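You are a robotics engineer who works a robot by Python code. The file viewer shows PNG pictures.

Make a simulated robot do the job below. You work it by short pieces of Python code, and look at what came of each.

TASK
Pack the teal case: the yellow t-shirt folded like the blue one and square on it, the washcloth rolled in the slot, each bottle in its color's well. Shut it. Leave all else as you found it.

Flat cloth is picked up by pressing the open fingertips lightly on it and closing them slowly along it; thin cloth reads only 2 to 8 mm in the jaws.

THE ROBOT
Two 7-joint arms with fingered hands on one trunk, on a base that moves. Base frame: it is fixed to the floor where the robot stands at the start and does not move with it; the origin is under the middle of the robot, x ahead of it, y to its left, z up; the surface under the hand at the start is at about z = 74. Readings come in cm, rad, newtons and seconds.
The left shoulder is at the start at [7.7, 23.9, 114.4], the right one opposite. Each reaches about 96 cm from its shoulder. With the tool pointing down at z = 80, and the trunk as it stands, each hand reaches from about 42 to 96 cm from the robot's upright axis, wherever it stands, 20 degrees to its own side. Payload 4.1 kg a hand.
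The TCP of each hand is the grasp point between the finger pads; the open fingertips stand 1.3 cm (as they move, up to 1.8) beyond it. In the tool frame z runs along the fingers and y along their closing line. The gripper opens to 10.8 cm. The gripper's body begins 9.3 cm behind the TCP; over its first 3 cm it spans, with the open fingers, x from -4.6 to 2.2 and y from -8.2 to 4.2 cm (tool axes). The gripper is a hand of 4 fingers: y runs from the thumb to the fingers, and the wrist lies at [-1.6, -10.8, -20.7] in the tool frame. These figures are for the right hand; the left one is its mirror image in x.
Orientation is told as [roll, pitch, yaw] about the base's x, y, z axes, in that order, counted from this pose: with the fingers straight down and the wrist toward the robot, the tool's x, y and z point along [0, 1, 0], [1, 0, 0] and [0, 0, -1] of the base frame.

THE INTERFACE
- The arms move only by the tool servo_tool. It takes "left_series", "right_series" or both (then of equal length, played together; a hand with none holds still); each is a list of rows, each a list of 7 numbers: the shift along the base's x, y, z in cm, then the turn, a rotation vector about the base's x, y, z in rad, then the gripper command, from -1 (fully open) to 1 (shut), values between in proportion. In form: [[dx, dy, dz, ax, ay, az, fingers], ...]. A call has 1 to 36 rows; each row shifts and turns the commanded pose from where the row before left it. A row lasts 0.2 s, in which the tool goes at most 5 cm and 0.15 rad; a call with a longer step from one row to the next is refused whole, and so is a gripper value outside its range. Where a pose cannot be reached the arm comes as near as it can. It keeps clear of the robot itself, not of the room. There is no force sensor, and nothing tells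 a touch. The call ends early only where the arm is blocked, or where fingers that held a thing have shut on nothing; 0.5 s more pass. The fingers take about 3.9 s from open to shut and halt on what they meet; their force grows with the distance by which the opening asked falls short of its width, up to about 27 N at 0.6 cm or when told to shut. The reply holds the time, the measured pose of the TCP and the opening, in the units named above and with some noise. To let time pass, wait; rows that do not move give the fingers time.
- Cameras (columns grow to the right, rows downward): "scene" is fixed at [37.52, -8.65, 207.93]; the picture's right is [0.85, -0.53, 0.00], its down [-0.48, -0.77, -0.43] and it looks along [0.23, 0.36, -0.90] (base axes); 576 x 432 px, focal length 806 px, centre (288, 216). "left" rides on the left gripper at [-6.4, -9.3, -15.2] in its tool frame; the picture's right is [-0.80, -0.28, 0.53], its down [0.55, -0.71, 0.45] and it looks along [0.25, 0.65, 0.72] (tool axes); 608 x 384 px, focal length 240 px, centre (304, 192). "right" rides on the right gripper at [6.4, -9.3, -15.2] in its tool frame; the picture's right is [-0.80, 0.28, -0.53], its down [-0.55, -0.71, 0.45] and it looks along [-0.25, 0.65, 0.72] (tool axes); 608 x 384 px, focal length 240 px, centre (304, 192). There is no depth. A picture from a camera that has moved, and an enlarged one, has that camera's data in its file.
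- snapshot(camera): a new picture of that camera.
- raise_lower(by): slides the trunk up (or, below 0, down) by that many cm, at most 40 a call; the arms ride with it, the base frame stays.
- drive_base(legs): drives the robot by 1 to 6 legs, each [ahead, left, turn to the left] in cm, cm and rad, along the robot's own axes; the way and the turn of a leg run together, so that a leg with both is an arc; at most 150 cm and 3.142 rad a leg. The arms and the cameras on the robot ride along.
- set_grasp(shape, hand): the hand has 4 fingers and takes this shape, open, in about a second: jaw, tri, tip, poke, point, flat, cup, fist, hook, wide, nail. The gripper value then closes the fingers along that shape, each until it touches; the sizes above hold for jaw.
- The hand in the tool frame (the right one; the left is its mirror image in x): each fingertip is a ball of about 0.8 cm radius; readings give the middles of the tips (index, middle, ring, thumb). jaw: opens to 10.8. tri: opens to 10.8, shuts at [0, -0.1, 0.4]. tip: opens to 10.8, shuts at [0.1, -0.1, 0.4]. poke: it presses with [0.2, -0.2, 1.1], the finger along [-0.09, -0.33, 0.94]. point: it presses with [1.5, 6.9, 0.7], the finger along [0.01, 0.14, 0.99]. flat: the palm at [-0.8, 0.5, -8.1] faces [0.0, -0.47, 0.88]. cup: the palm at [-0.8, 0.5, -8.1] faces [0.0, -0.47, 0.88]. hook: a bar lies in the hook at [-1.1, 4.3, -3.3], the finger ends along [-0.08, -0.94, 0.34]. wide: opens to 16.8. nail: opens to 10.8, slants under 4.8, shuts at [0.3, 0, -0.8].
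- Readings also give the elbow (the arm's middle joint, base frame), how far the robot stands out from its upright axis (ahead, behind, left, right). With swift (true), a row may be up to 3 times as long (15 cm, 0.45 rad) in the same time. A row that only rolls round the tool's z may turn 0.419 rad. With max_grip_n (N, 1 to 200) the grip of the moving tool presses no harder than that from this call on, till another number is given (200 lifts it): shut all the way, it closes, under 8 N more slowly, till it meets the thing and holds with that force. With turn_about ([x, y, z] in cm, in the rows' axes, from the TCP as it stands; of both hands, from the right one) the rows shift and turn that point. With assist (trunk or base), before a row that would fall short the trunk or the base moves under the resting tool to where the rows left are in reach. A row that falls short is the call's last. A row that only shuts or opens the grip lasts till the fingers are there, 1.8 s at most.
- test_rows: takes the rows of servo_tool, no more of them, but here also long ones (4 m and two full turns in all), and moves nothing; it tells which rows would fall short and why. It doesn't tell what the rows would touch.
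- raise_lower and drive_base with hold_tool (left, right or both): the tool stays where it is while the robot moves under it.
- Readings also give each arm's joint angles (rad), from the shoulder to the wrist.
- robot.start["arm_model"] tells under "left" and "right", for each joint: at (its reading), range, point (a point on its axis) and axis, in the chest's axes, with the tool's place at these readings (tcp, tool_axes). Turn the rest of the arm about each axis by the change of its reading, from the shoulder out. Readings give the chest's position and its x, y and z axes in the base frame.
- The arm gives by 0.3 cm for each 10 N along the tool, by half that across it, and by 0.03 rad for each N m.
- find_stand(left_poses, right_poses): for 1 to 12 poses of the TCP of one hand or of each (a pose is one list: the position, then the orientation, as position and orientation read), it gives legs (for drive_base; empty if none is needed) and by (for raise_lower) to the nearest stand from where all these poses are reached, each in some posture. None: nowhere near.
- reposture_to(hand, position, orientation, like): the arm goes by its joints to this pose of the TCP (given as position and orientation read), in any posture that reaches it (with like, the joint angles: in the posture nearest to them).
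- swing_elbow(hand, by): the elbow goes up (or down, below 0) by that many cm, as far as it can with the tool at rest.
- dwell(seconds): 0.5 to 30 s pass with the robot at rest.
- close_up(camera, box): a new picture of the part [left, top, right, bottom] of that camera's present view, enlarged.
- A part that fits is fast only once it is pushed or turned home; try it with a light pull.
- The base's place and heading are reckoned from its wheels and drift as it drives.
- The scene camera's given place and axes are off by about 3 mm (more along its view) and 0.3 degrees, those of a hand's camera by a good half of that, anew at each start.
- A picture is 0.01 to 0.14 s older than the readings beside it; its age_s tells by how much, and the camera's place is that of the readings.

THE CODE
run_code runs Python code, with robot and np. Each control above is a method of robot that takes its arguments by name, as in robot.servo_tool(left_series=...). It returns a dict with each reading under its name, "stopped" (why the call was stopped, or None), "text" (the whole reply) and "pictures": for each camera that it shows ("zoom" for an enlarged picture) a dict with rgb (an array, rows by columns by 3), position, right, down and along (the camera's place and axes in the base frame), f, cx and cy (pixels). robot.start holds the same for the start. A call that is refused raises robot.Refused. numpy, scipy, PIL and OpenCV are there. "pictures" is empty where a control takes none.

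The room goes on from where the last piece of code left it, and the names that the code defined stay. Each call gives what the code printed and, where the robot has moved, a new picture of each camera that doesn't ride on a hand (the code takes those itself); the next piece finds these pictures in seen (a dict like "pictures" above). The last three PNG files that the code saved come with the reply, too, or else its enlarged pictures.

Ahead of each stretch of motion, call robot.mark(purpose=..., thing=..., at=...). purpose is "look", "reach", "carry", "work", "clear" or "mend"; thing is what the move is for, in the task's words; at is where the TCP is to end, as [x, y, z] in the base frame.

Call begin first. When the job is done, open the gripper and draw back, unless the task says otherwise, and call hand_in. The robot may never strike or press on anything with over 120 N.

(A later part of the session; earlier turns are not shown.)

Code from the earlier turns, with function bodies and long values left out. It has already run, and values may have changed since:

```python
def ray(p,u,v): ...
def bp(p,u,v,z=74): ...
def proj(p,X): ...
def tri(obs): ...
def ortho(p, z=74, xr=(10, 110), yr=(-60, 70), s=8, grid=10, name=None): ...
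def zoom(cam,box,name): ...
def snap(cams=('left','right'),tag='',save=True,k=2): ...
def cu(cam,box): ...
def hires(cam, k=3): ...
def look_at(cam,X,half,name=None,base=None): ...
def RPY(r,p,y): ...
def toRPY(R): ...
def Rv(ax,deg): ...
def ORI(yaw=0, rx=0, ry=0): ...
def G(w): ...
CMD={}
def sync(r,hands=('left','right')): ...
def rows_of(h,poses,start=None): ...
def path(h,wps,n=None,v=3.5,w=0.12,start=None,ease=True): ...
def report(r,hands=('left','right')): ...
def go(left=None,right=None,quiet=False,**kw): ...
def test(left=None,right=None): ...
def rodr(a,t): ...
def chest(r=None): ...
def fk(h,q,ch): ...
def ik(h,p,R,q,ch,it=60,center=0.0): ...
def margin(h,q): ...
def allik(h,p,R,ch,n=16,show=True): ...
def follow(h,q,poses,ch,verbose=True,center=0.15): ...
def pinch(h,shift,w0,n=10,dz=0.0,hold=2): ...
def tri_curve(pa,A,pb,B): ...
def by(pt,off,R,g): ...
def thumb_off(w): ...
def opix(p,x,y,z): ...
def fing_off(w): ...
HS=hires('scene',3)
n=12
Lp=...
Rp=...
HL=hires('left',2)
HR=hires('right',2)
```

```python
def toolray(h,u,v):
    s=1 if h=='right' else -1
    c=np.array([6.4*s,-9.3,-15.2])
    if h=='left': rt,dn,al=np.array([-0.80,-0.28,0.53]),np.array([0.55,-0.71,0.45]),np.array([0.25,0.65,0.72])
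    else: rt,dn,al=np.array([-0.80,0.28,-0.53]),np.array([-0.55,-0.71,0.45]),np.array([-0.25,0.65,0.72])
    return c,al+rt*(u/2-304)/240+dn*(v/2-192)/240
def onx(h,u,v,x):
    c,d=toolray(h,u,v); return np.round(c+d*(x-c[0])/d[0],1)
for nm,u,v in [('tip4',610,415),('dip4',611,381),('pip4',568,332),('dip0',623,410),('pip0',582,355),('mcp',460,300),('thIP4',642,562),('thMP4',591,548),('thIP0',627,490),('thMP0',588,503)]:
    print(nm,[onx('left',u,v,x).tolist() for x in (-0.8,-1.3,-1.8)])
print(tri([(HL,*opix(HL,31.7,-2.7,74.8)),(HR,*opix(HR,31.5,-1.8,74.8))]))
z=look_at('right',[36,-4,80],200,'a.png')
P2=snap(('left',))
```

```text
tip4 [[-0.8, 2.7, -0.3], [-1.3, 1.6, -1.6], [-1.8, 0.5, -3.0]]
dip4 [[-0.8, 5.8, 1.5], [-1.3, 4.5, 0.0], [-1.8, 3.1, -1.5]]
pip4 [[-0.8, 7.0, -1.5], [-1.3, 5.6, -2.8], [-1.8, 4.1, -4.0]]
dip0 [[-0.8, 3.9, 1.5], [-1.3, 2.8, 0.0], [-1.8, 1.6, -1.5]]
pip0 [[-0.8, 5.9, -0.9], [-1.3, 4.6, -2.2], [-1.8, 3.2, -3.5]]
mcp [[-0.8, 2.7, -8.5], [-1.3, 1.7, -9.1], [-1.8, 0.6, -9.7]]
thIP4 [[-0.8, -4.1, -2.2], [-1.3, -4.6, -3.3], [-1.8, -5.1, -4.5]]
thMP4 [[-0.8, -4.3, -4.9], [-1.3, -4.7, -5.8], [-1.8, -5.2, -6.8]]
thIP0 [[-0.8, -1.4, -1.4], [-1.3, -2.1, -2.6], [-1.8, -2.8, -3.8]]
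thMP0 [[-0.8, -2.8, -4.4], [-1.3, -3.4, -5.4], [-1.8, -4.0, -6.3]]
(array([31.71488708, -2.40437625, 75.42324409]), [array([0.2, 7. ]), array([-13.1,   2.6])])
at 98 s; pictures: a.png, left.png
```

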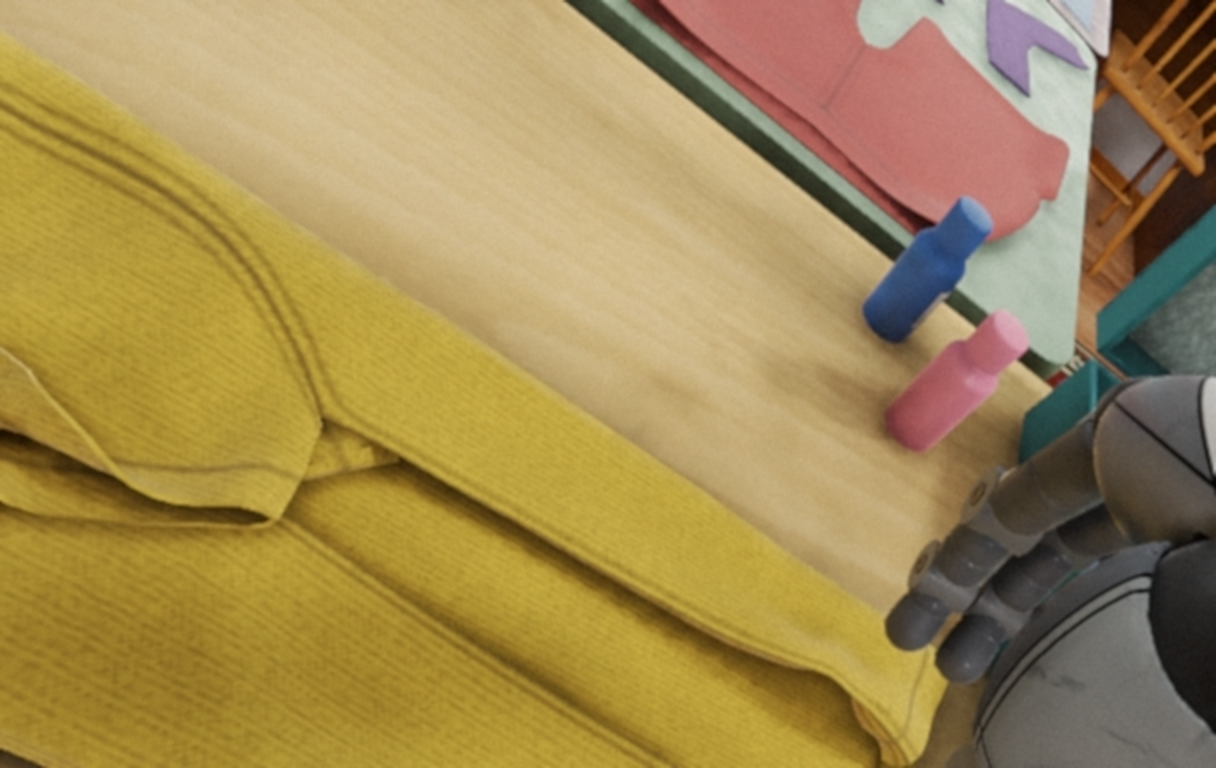

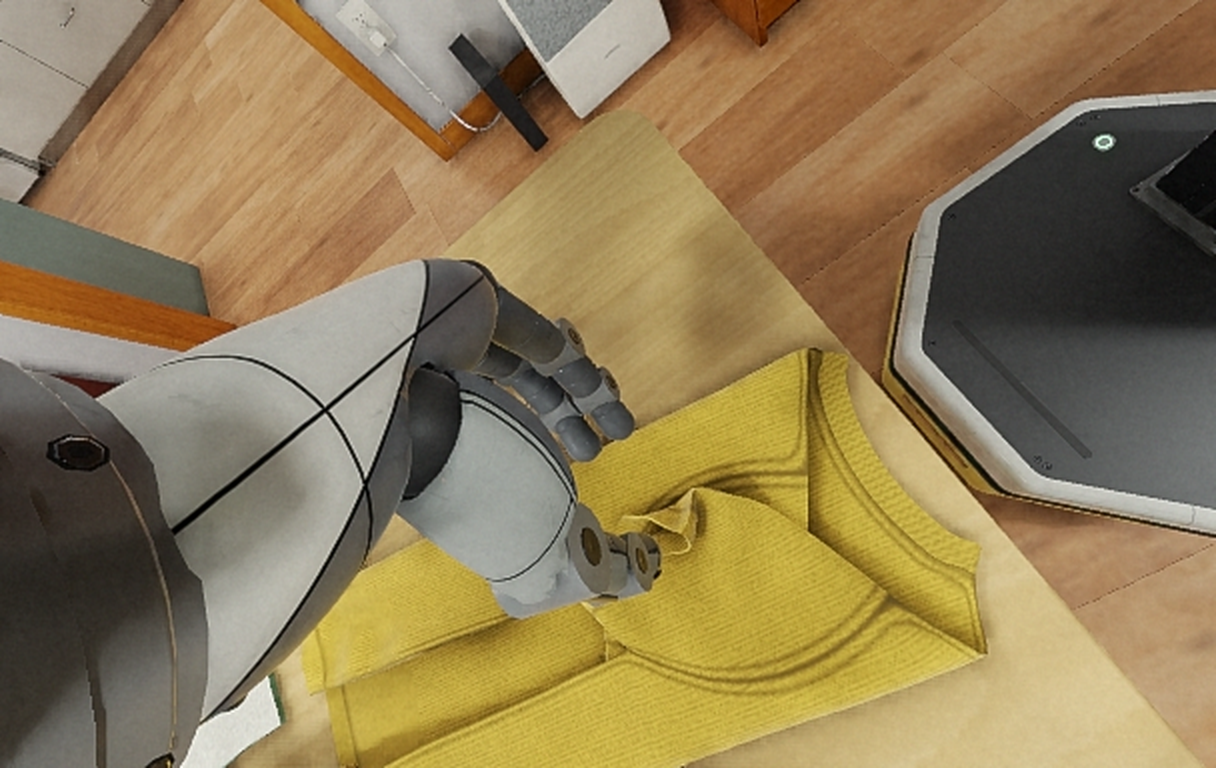

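```python
THL=np.array([0.23,-2.81,0.32]); g4=G(4.0); g34=G(3.4)
Lb=path('left',[by([32,-0.2,79.5],THL,ORI(-88,-2),g4),by([32.2,-0.8,76.9],THL,ORI(-86,-12),g4),by([32.2,-7.2,76.4],THL,ORI(-84,-14),g4),by([34,-7.5,80],THL,ORI(-78,-10),g4)],v=1.6,w=0.1)
RLh=ORI(-7,-7); RRh=ORI(28,7)
PL=np.array([57.9,0.9,75.4]); PR=np.array([57.3,-9.8,75.4])
La=path('left',[([46,0,84],ORI(-42,-8),g34),(PL+[-0.8,0.3,5],RLh,g34)],start=Lb[-1],v=3.5,w=0.12)
Ra=path('right',[([56,-11,84],ORI(50,5),g34),(PR+[0,-0.3,5],RRh,g34)],n=len(Lb)+len(La)-4)
print(len(Lb),len(La))
t=test(Lb+La,Ra)
def arc(P,R,xc,xe,ze,dy,n=5,ry_end=-22):
    out=[]; L0=P[0]-1.4-xc
    for a,f in [(25,1.0),(60,1.02),(95,1.02),(130,0.98),(155,0.93)]:
        th=np.radians(a); rr=(L0+0.8)*f
        out.append((np.array([xc+rr*np.cos(th),P[1]+dy*(1-np.cos(th))/2,75.2+rr*np.sin(th)]),Rv('y',ry_end*min(1,a/110))@R,1))
    out.append((np.array([xe,P[1]+dy,ze]),Rv('y',ry_end)@R,1)); return out
t=test([(PL+[0,0,5],RLh,g34),(PL,RLh,g34)]+arc(PL,RLh,39.9,25.3,77.8,2.4),[(PR+[0,0,5],RRh,g34),(PR,RRh,g34)]+arc(PR,RRh,39.2,24.5,77.8,2.8))
```

```text
16 14
every row is in reach
left fingertips at the last pose, as now bent (base frame): [[59.7, -0.1, 80.1], [59.9, 1.8, 79.9], [60.2, 3.6, 80.1], [54.3, 1.7, 80.0]]
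right fingertips at the last pose, as now bent (base frame): [[59.4, -8.0, 80.2], [60.2, -9.6, 80.0], [61.1, -11.2, 80.3], [55.0, -11.5, 79.9]]
every row is in reach
left fingertips at the last pose, as now bent (base frame): [[27.8, 2.0, 78.5], [28.1, 3.9, 78.4], [28.3, 5.7, 78.7], [22.9, 3.8, 76.4]]
right fingertips at the last pose, as now bent (base frame): [[26.4, -5.0, 78.4], [27.3, -6.5, 78.5], [28.1, -8.1, 79.1], [22.5, -8.4, 76.5]]
at 98 s; pictures: scene
```

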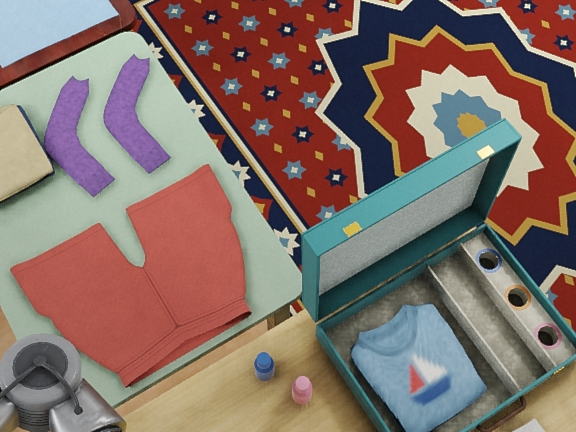

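```python
robot.mark(purpose='work',thing='yellow t-shirt',at=[34,-10,80.7])
r=go(Lb,Ra[:len(Lb)],quiet=True)
z=look_at('left',[32,-4,75],110,'c.png')
robot.mark(purpose='reach',thing='yellow t-shirt',at=[57.1,1.2,80.4])
r=go(La,Ra[len(Lb):])
HL=hires('left',2);HR=hires('right',2)
ortho(HL,name='a.png',xr=(40,70),yr=(-20,20),s=24,grid=5,z=74.4)
ortho(HR,name='b.png',xr=(40,70),yr=(-20,20),s=24,grid=5,z=74.4)
```

```text
left pos [57.09  1.2  80.32] err [-0.01 -0.   -0.08] roterr [-0.005  0.001 -0.003] w 3.38 elbow [19.9, 27.9, 95.1]
   q [0.956, 0.307, -0.834, 1.312, 0.49, -1.189, 0.899]
   tips tool [[-0.81, 2.39, 0.37], [0.99, 2.45, 0.45], [2.79, 2.42, 0.03], [0.19, -2.54, 0.28]]
   tips base [[59.36, 0.06, 80.09], [59.64, 1.81, 79.78], [59.84, 3.64, 79.97], [54.59, 1.67, 79.98]]
right pos [57.37 -9.96 80.39] err [ 0.07  0.14 -0.01] roterr [ 0.    -0.001 -0.003] w 3.31 elbow [19.3, -37.4, 98.6]
   q [0.958, 0.585, -0.895, 1.4, 0.902, -0.946, 0.447]
   tips tool [[0.81, 2.36, 0.43], [-1.02, 2.49, 0.34], [-2.88, 2.54, -0.06], [-0.19, -2.56, 0.28]]
   tips base [[59.08, -8.1, 80.19], [60.05, -9.66, 80.09], [60.96, -11.32, 80.29], [55.2, -11.28, 79.94]]
t 104.5 stopped None chest [-20.75, 0.01, 114.23]
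at 104 s; pictures: scene, c.png, a.png, b.png
```

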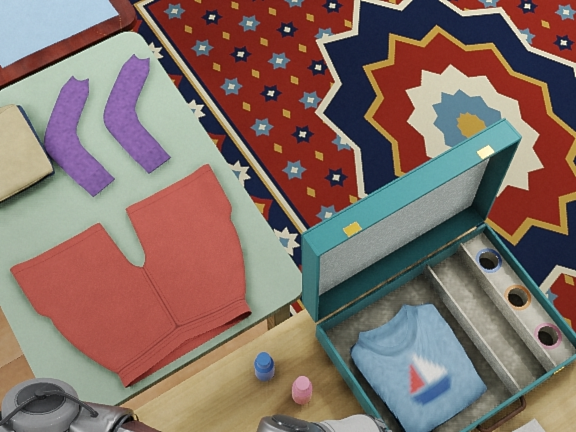

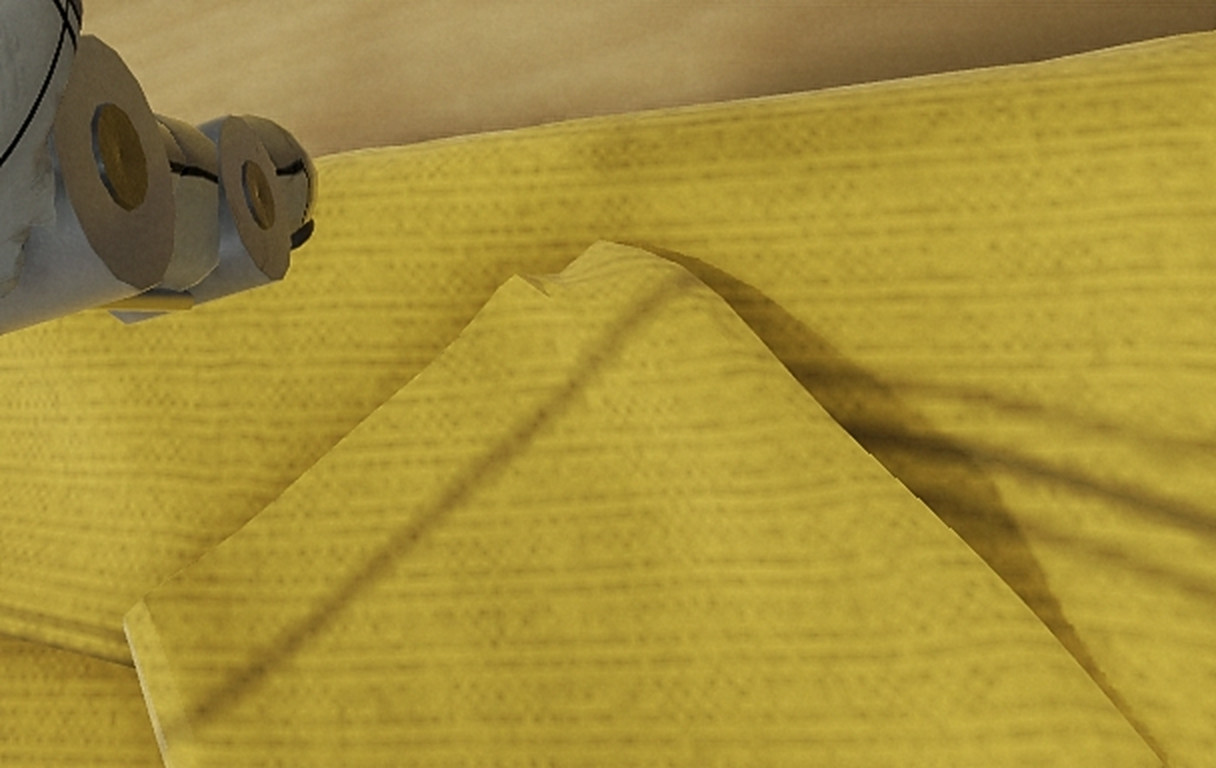

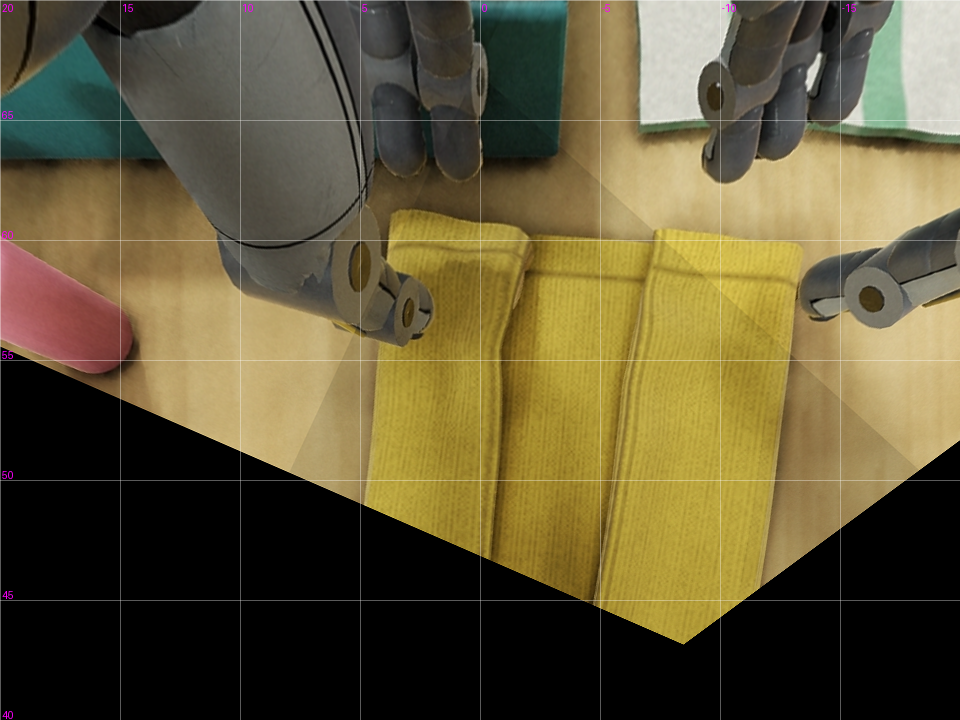

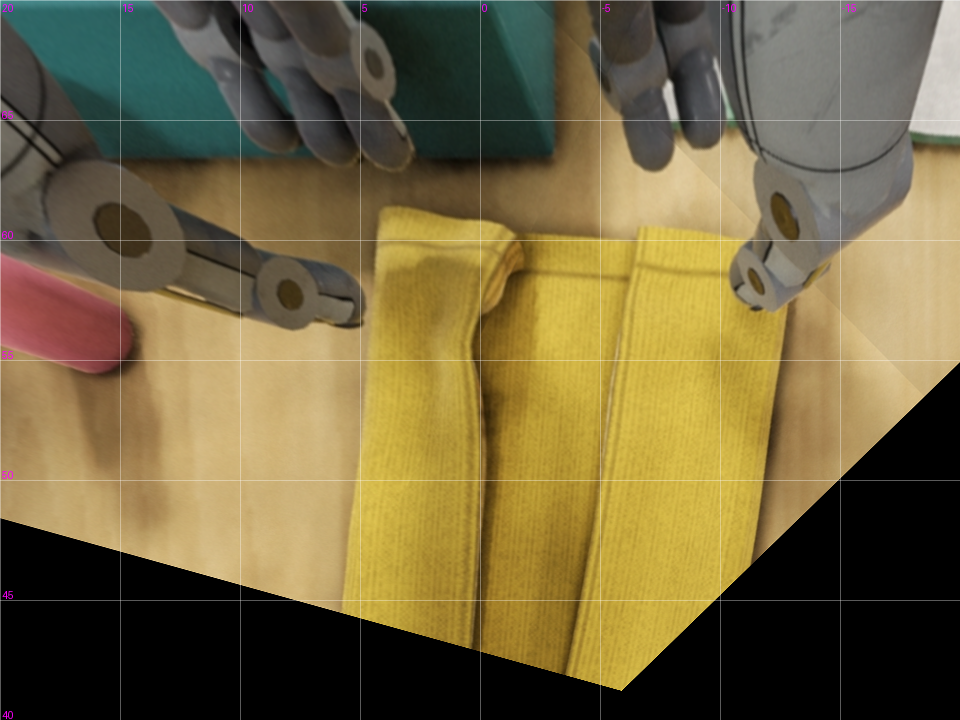

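```python
PL=np.array([57.85,0.7,75.45]); PR=np.array([57.4,-9.7,75.45])
robot.mark(purpose='reach',thing='yellow t-shirt',at=PR.tolist())
RLh=ORI(-7,-5); RRh=ORI(26,5)
Lp=path('left',[(PL+[0,0,1.6],RLh,g34),(PL,RLh,g34)],n=7); Rp=path('right',[(PR+[0,0,1.6],RRh,g34),(PR,RRh,g34)],n=7)
t=test(Lp,Rp)
r=go(Lp,Rp)
z=look_at('left',[58,-4,75],130,'a.png')
z=look_at('right',[58,-4,75],130,'b.png')
```

```text
every row is in reach
left fingertips at the last pose, as now bent (base frame): [[60.1, -0.5, 75.1], [60.4, 1.3, 75.0], [60.6, 3.1, 75.2], [55.4, 1.1, 75.1]]
right fingertips at the last pose, as now bent (base frame): [[59.2, -7.8, 75.2], [60.1, -9.4, 75.1], [60.9, -11.1, 75.3], [55.3, -10.9, 75.0]]
left pos [57.73  0.53 75.72] err [-0.12 -0.17  0.27] roterr [ 0.004 -0.023 -0.004] w 3.26 elbow [19.4, 25.7, 93.9]
   q [0.942, 0.248, -0.883, 1.173, 0.417, -1.084, 0.899]
   tips tool [[-0.81, 2.39, 0.37], [0.86, 2.19, 0.34], [2.79, 2.42, 0.03], [0.2, -2.63, 0.35]]
   tips base [[60.0, -0.6, 75.49], [60.02, 1.08, 75.38], [60.49, 2.98, 75.55], [55.16, 1.03, 75.27]]
right pos [57.41 -9.52 75.67] err [0.01 0.18 0.22] roterr [ 0.001  0.006 -0.   ] w 3.37 elbow [19.1, -35.5, 96.9]
   q [0.939, 0.525, -0.949, 1.3, 0.834, -0.894, 0.473]
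   tips tool [[0.81, 2.36, 0.43], [-1.02, 2.49, 0.34], [-2.88, 2.54, -0.06], [-0.15, -2.56, 0.25]]
   tips base [[59.17, -7.73, 75.39], [60.09, -9.32, 75.33], [60.95, -11.0, 75.58], [55.17, -10.75, 75.32]]
t 106.4 stopped None chest [-21.05, 0.01, 114.19]
at 107 s; pictures: scene, a.png, b.png
```

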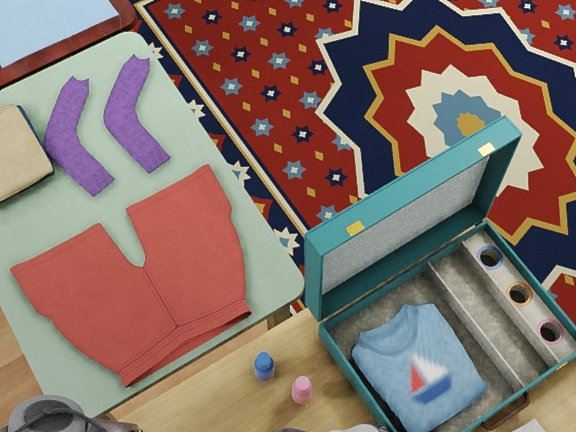

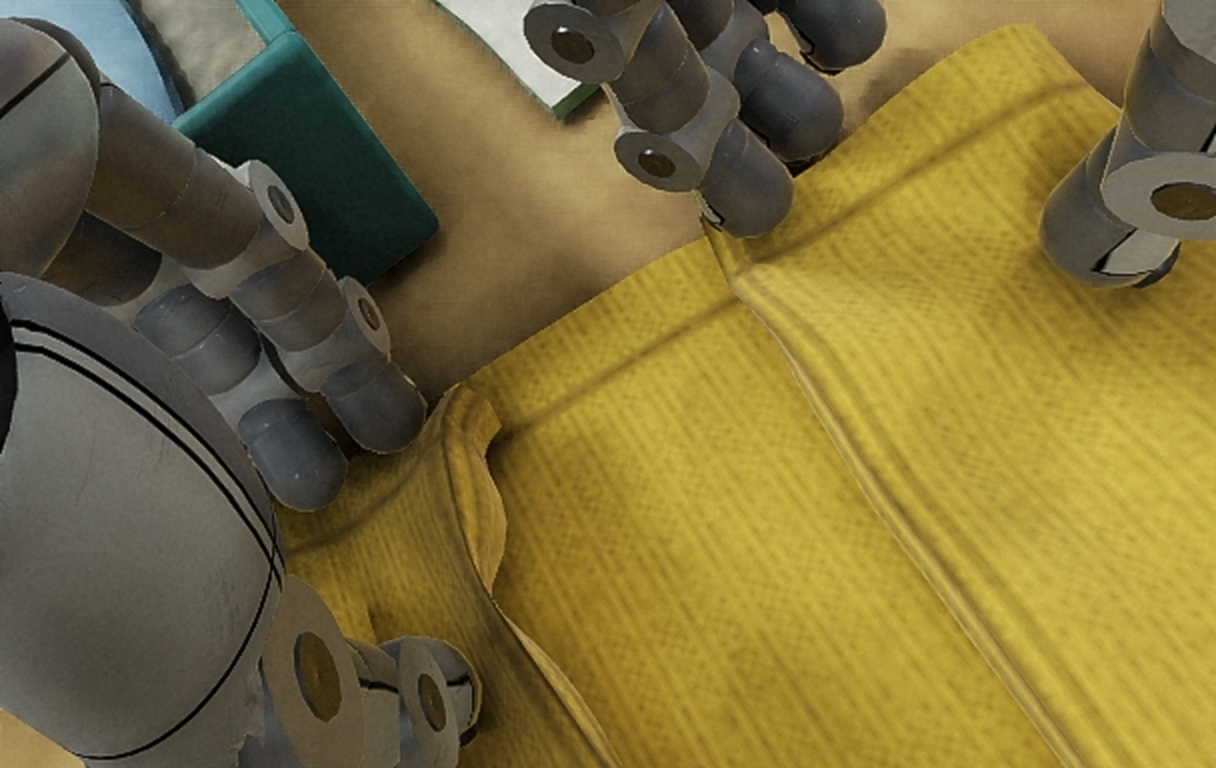

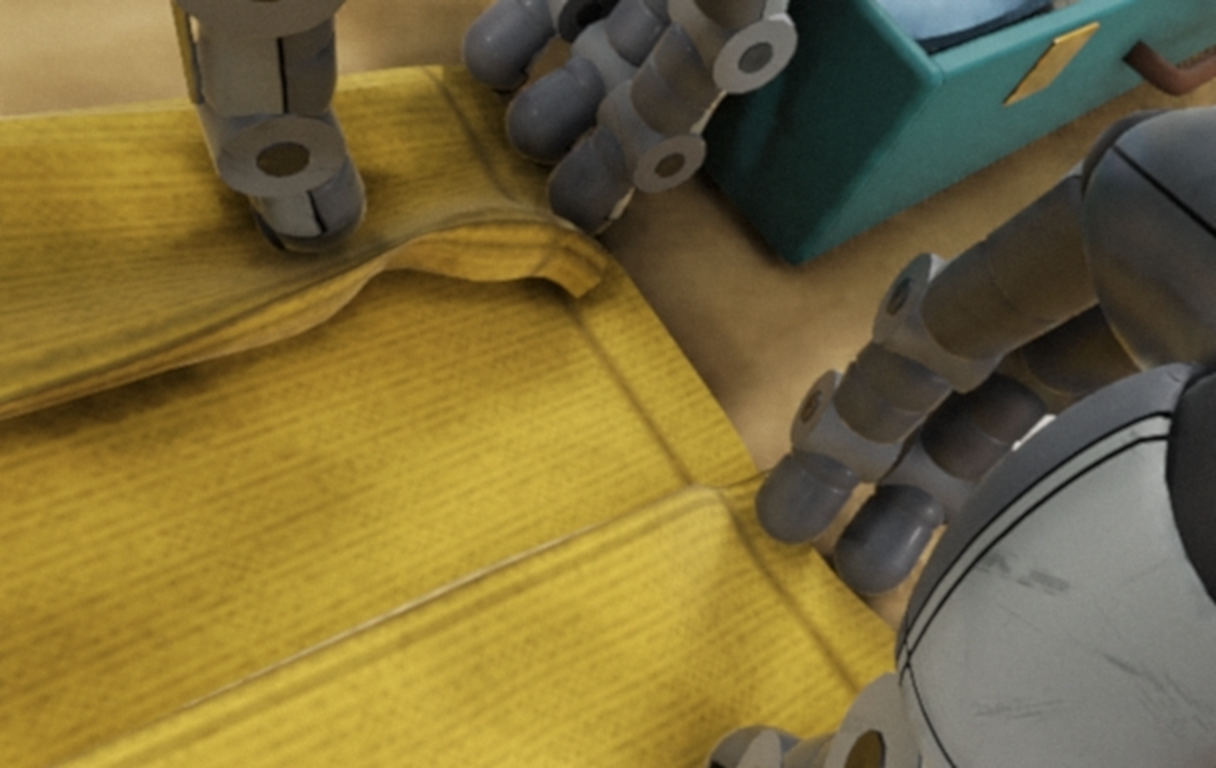

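```python
robot.mark(purpose='reach',thing='yellow t-shirt',at=[56.2,-10.1,75.6])
Lp=pinch('left',[-1.5,0.15,0],3.4,n=9,dz=-0.1,hold=3)
# leave the wall at once
Lp=[(p+np.array([-0.4,0,0])*min(1,(i+1)/2)*(1-min(i,8)/12),R,g) for i,(p,R,g) in enumerate(Lp)]
Rp=pinch('right',[-1.3,-0.45,0],3.4,n=9,dz=-0.1,hold=3)
r=go(Lp,Rp,max_grip_n=14)
z=look_at('left',[57,-4,75],130,'a.png')
z=look_at('right',[57,-4,75],130,'b.png')
```

```text
left pos [56.24  0.77 75.6 ] err [ 0.02 -0.08  0.25] roterr [ 0.002 -0.006 -0.004] w 1.31 elbow [18.9, 27.0, 93.4]
   q [0.92, 0.278, -0.897, 1.253, 0.424, -1.126, 0.925]
   tips tool [[-0.84, 1.2, 0.29], [0.99, 1.55, 0.34], [2.92, 1.02, 0.01], [-0.15, -0.52, -0.04]]
   tips base [[57.33, -0.24, 75.4], [57.9, 1.52, 75.2], [57.62, 3.53, 75.36], [55.7, 0.69, 75.64]]
right pos [ 56.12 -10.02  75.52] err [0.02 0.13 0.17] roterr [ 0.003  0.003 -0.   ] w 0.86 elbow [18.2, -36.9, 96.2]
   q [0.902, 0.555, -0.941, 1.377, 0.801, -0.909, 0.508]
   tips tool [[0.79, 1.11, 0.43], [-0.91, 1.07, 0.46], [-2.65, 0.81, 0.05], [0.2, -0.62, 0.1]]
   tips base [[56.77, -8.79, 75.2], [57.48, -10.33, 75.03], [58.01, -12.03, 75.28], [55.47, -10.1, 75.41]]
t 110.0 stopped None chest [-20.87, 0.01, 114.2]
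at 110 s; pictures: scene, a.png, b.png
```

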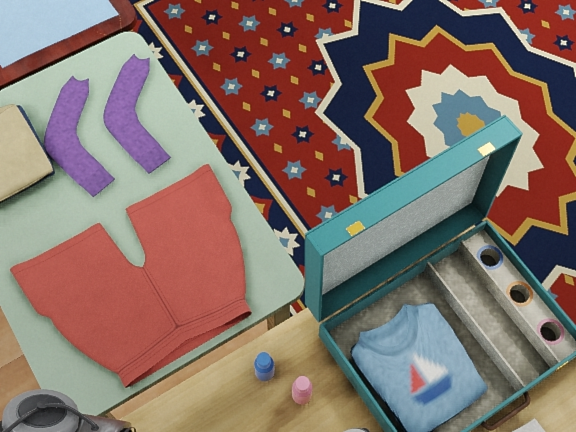

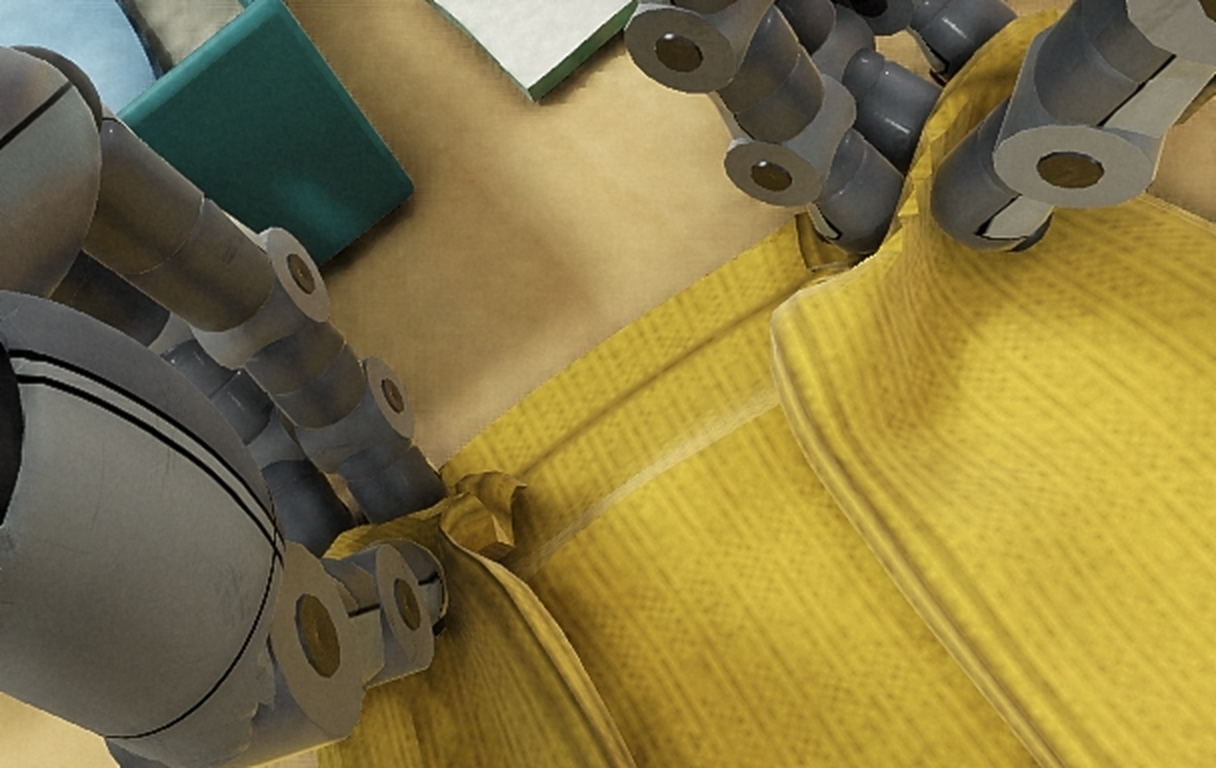

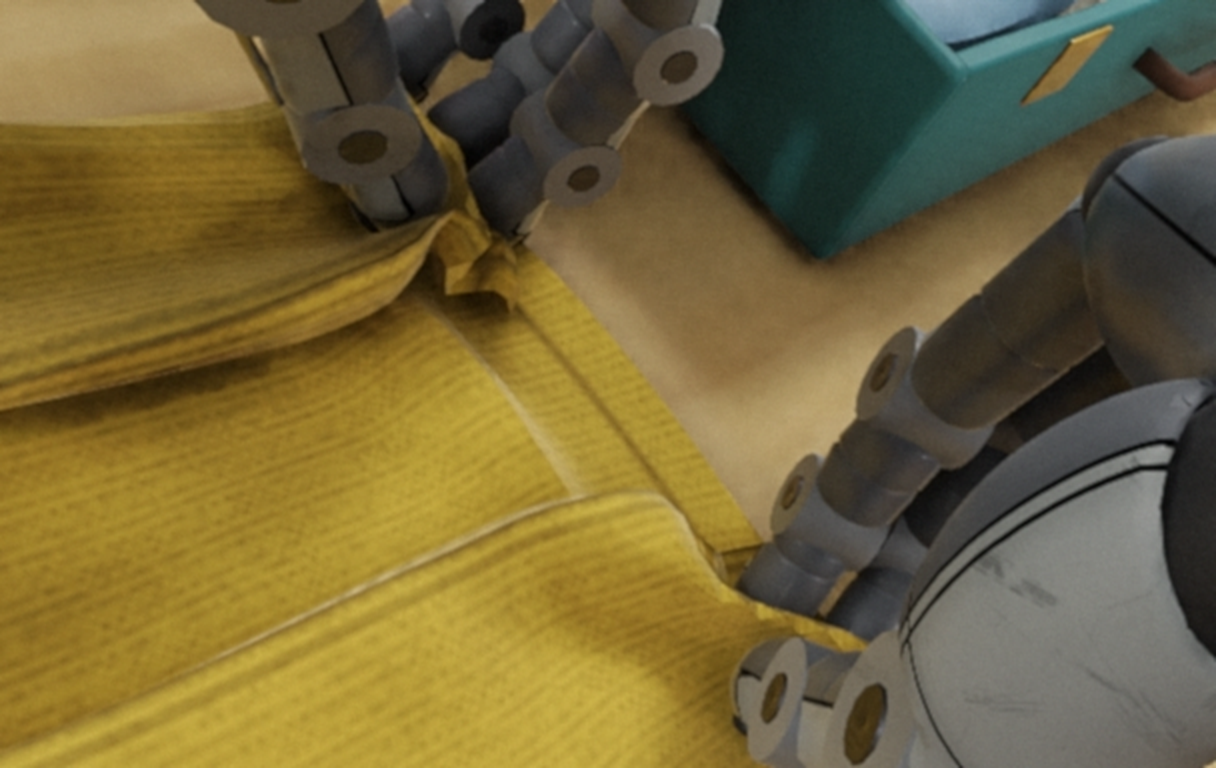

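```python
robot.mark(purpose='work',thing='yellow t-shirt',at=[40,-8.5,91.5])
def arc2(h,xc,ye,pts,R):
    p0=CMD[h][0]; out=[]
    for a,rr,ry in pts:
        th=np.radians(a); out.append((np.array([xc+rr*np.cos(th),p0[1]+(ye-p0[1])*(1-np.cos(th))/1.85,74.8+rr*np.sin(th)]),Rv('y',ry)@R,1))
    return out
pts=[(18,16.6,-4),(50,16.8,-12),(85,16.8,-20),(120,16.2,-24),(150,15.2,-24),(169,14.3,-24)]
AL=arc2('left',40.2,4.0,pts,RLh); AR=arc2('right',39.2,-7.0,pts,RRh)
print([np.round(a[0],1).tolist() for a in AL]);print([np.round(a[0],1).tolist() for a in AR])
t=test(AL,AR)
r=go(path('left',AL[:3],n=15),path('right',AR[:3],n=15))
P2=snap()
```

```text
[[56.0, 0.9, 79.9], [51.0, 1.5, 87.7], [41.7, 2.4, 91.5], [32.1, 3.4, 88.8], [27.0, 4.0, 82.4], [26.2, 4.2, 77.5]]
[[55.0, -10.1, 79.9], [50.0, -9.5, 87.7], [40.7, -8.6, 91.5], [31.1, -7.6, 88.8], [26.0, -7.0, 82.4], [25.2, -6.8, 77.5]]
every row is in reach
left fingertips at the last pose, as now bent (base frame): [[27.2, 3.3, 77.7], [27.8, 5.0, 77.8], [27.5, 6.9, 77.8], [25.7, 4.1, 77.3]]
right fingertips at the last pose, as now bent (base frame): [[26.0, -5.5, 77.5], [26.7, -7.1, 77.7], [27.1, -8.8, 78.1], [24.7, -6.8, 77.2]]
left pos [41.65  2.42 91.5 ] err [-0.01  0.02 -0.04] roterr [-0.001  0.001  0.003] w 0.38 elbow [14.7, 34.8, 90.4]
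   q [0.754, 0.449, -0.904, 2.115, 0.038, -1.578, 1.112]
   tips tool [[-1.0, 1.15, 0.47], [1.02, 1.02, 0.4], [2.8, 0.52, 0.07], [-0.22, -0.49, 0.06]]
   tips base [[42.74, 1.25, 91.5], [42.88, 3.27, 91.44], [42.55, 5.12, 91.5], [41.18, 2.25, 91.28]]
right pos [40.67 -8.53 91.56] err [0.01 0.07 0.02] roterr [ 0.001  0.005 -0.004] w 0.56 elbow [12.0, -45.0, 94.6]
   q [0.714, 0.749, -0.866, 2.246, 0.288, -1.279, 0.881]
   tips tool [[0.93, 1.04, 0.47], [-0.93, 1.06, 0.41], [-2.76, 0.58, 0.01], [0.15, -0.73, 0.04]]
   tips base [[41.29, -7.2, 91.4], [42.1, -8.87, 91.6], [42.36, -10.76, 91.95], [40.01, -8.71, 91.26]]
t 113.7 stopped None chest [-20.88, 0.0, 114.19]
at 114 s; pictures: scene, left.png, right.png
```

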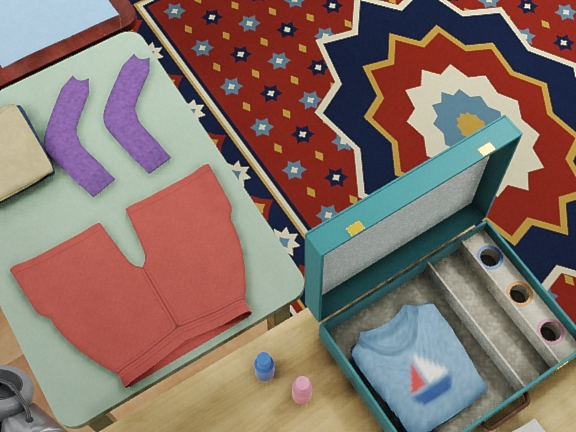

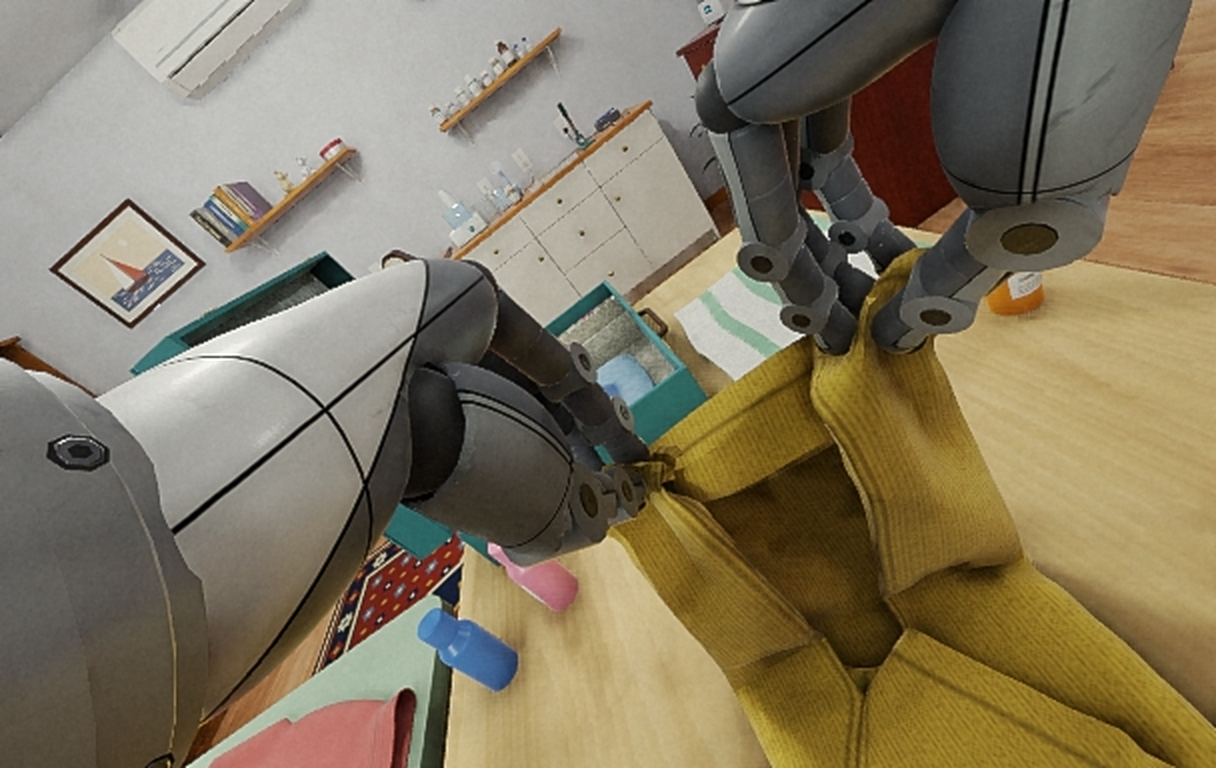

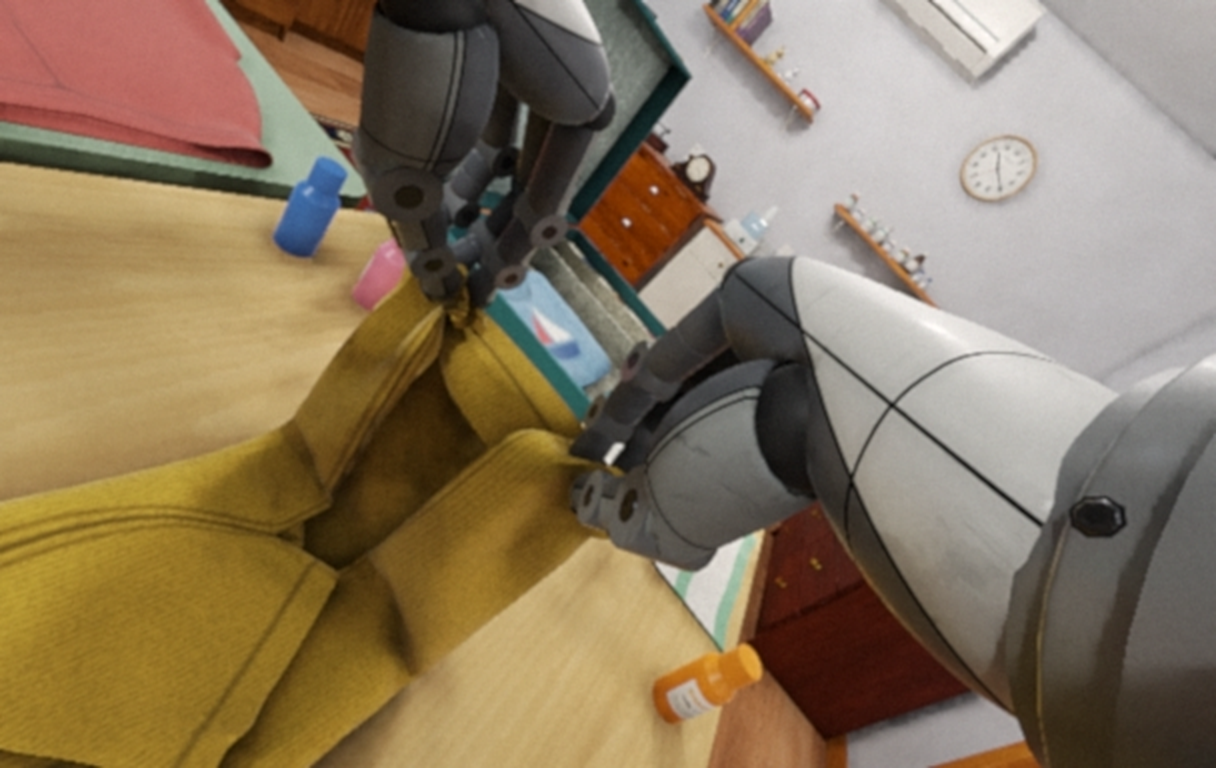

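```python
robot.mark(purpose='work',thing='yellow t-shirt',at=[25.2,-6.8,78.2])
AL[-1]=(AL[-1][0]+[0,0,0.9],AL[-1][1],1); AR[-1]=(AR[-1][0]+[0,0,0.9],AR[-1][1],1)
r=go(path('left',AL[3:],n=15),path('right',AR[3:],n=15))
P2=snap()
ortho(P2['left'],name='a.png',xr=(15,50),yr=(-20,20),s=24,grid=5,z=74.6)
```

```text
left pos [26.13  4.29 78.42] err [-0.03  0.07 -0.01] roterr [-0.001  0.     0.002] w 0.38 elbow [0.9, 40.1, 82.7]
   q [0.37, 0.536, -1.255, 2.257, -0.517, -1.482, 1.297]
   tips tool [[-1.0, 1.15, 0.47], [1.02, 1.02, 0.4], [2.8, 0.52, 0.07], [-0.22, -0.49, 0.06]]
   tips base [[27.21, 3.12, 78.5], [27.36, 5.14, 78.45], [27.03, 6.99, 78.49], [25.68, 4.13, 78.17]]
right pos [25.25 -6.75 78.46] err [0.09 0.03 0.03] roterr [0.002 0.003 0.002] w 0.56 elbow [-2.0, -45.5, 84.8]
   q [0.291, 0.693, -1.159, 2.346, -0.389, -1.197, 0.991]
   tips tool [[0.93, 1.04, 0.47], [-0.93, 1.06, 0.41], [-2.76, 0.58, 0.01], [0.15, -0.73, 0.04]]
   tips base [[25.87, -5.42, 78.35], [26.67, -7.08, 78.61], [26.92, -8.97, 78.97], [24.61, -6.93, 78.12]]
t 118.2 stopped None chest [-21.08, 0.04, 114.18]
at 118 s; pictures: scene, left.png, right.png, a.png
```

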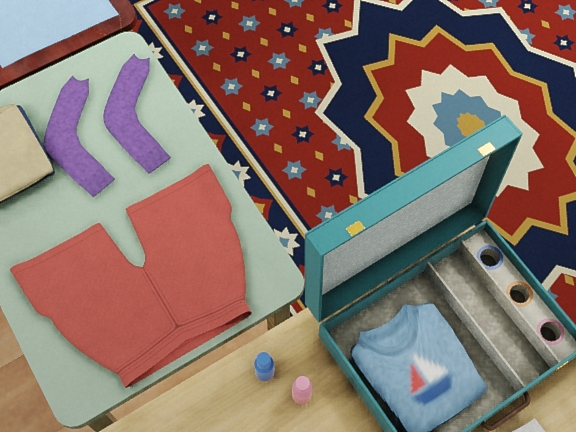

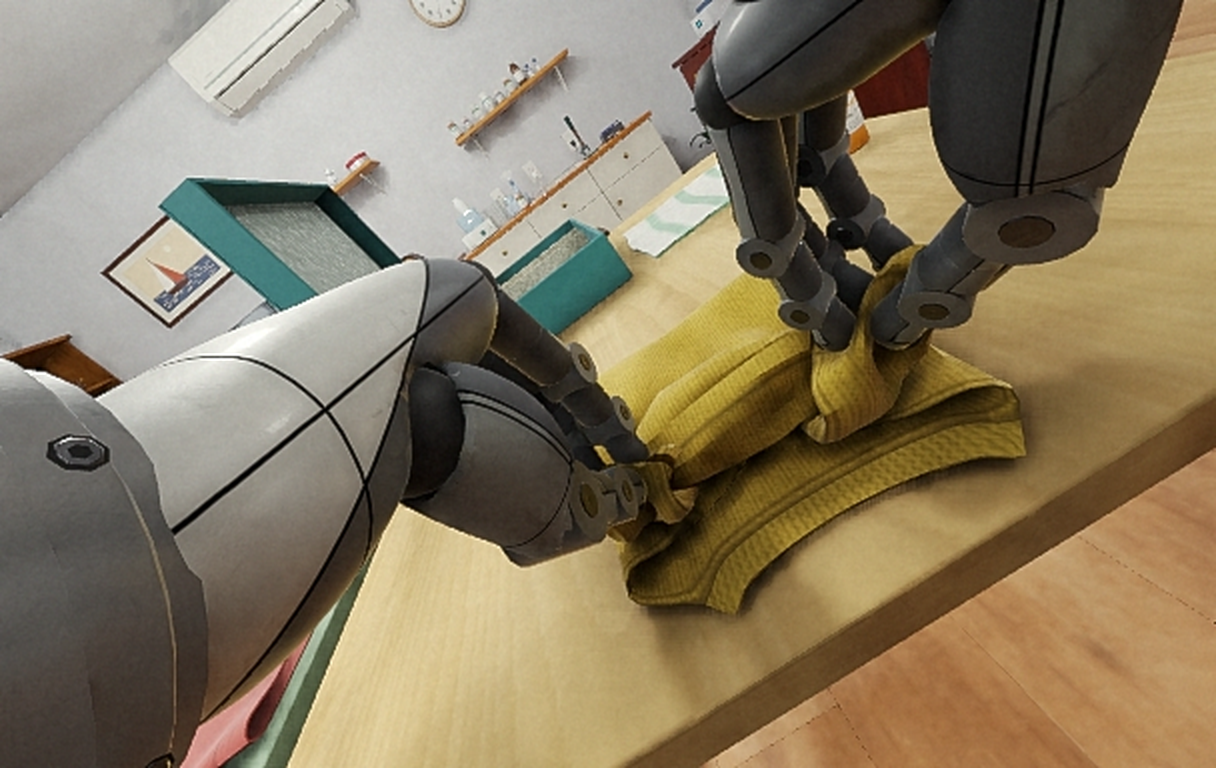

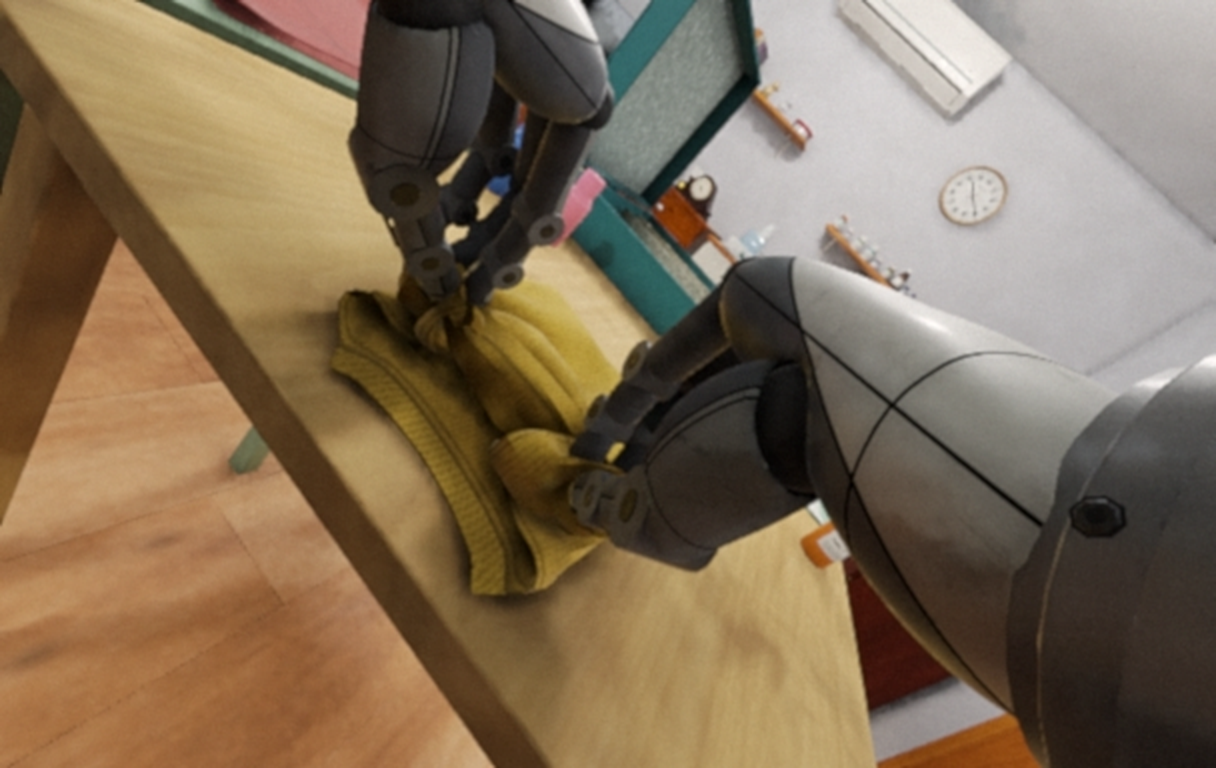

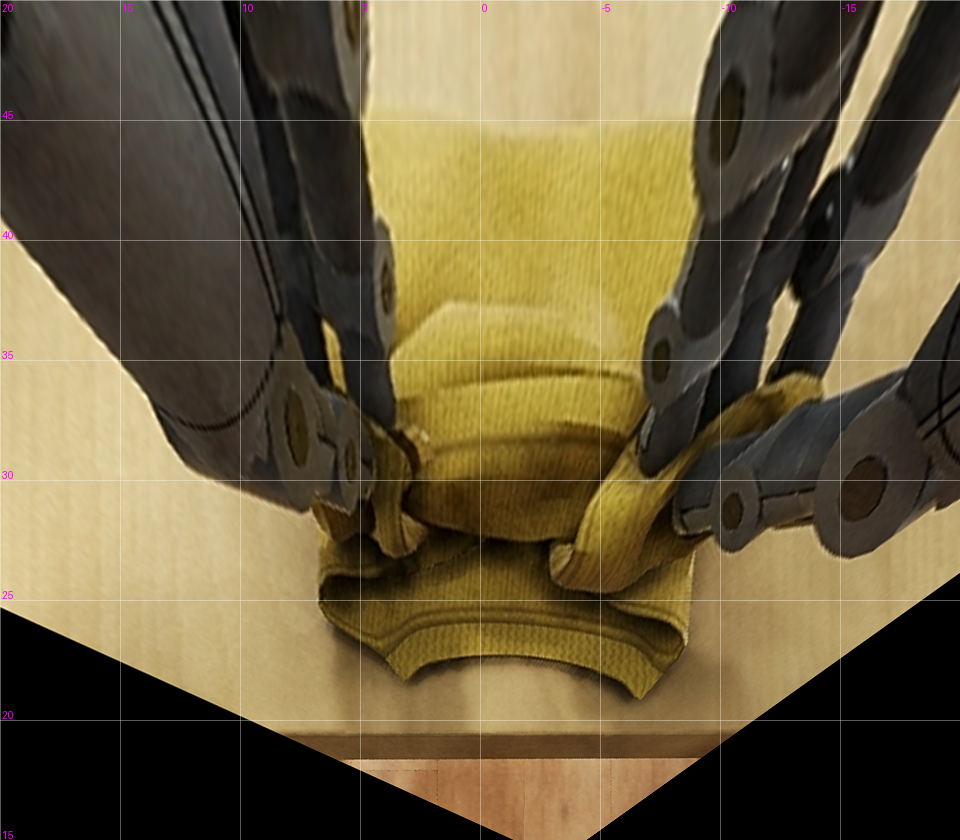

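```python
robot.mark(purpose='clear',thing='yellow t-shirt',at=[27,-8,84])
pl,Rl,_=CMD['left']; pr,Rr,_=CMD['right']
n=14
Lp=path('left',[(pl+[-0.4,0,-0.7],Rl,1),(pl+[-0.8,0,-0.6],Rv('y',4)@Rl,G(2.4)),(pl+[-1.0,0.3,2],Rv('y',12)@Rl,G(3.4)),(pl+[1.5,1.5,5.5],Rv('y',22)@Rl,G(4.4))],n=n)
Rp=path('right',[(pr+[-0.4,0,-0.7],Rr,1),(pr+[-0.8,0,-0.6],Rv('y',4)@Rr,G(2.4)),(pr+[-1.0,-0.3,2],Rv('y',12)@Rr,G(3.4)),(pr+[1.5,-1.5,5.5],Rv('y',22)@Rr,G(4.4))],n=n)
t=test(Lp,Rp)
r=go(Lp,Rp)
HL=hires('left',2);HR=hires('right',2)
ortho(HL,name='a.png',xr=(15,50),yr=(-20,20),s=24,grid=5,z=75.5)
ortho(HR,name='b.png',xr=(15,50),yr=(-20,20),s=24,grid=5,z=75.5)
z=look_at('left',[29,-2,76],150,'c.png')
```

```text
every row is in reach
left fingertips at the last pose, as now bent (base frame): [[28.6, 4.7, 83.5], [28.8, 6.6, 83.4], [28.5, 8.4, 83.7], [27.2, 5.6, 83.8]]
right fingertips at the last pose, as now bent (base frame): [[27.3, -6.9, 83.6], [28.1, -8.6, 83.5], [28.5, -10.5, 83.8], [26.1, -8.4, 83.8]]
left pos [27.59  5.77 83.92] err [-0.07  0.05 -0.01] roterr [ 0.     0.    -0.004] w 4.16 elbow [7.71, 37.7, 85.4]
   q [0.536, 0.485, -0.939, 2.396, 0.168, -1.82, 1.162]
   tips tool [[-0.78, 2.95, 0.41], [0.98, 2.88, 0.46], [2.84, 2.98, -0.01], [0.28, -2.98, 0.35]]
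   tips base [[30.43, 4.59, 83.71], [30.59, 6.34, 83.51], [30.91, 8.2, 83.83], [24.68, 6.39, 83.41]]
right pos [26.79 -8.3  83.94] err [ 0.13 -0.02  0.01] roterr [ 0.001 -0.002  0.001] w 4.16 elbow [7.1, -46.2, 90.8]
   q [0.553, 0.754, -0.946, 2.477, 0.374, -1.487, 1.0]
   tips tool [[0.74, 2.86, 0.47], [-0.98, 3.04, 0.39], [-2.71, 3.02, 0.07], [-0.14, -3.06, 0.36]]
   tips base [[29.04, -6.35, 83.72], [29.96, -7.81, 83.71], [30.7, -9.4, 83.92], [24.12, -9.73, 83.35]]
t 121.5 stopped None chest [-20.99, 0.02, 114.17]
at 122 s; pictures: scene, a.png, b.png, c.png
```

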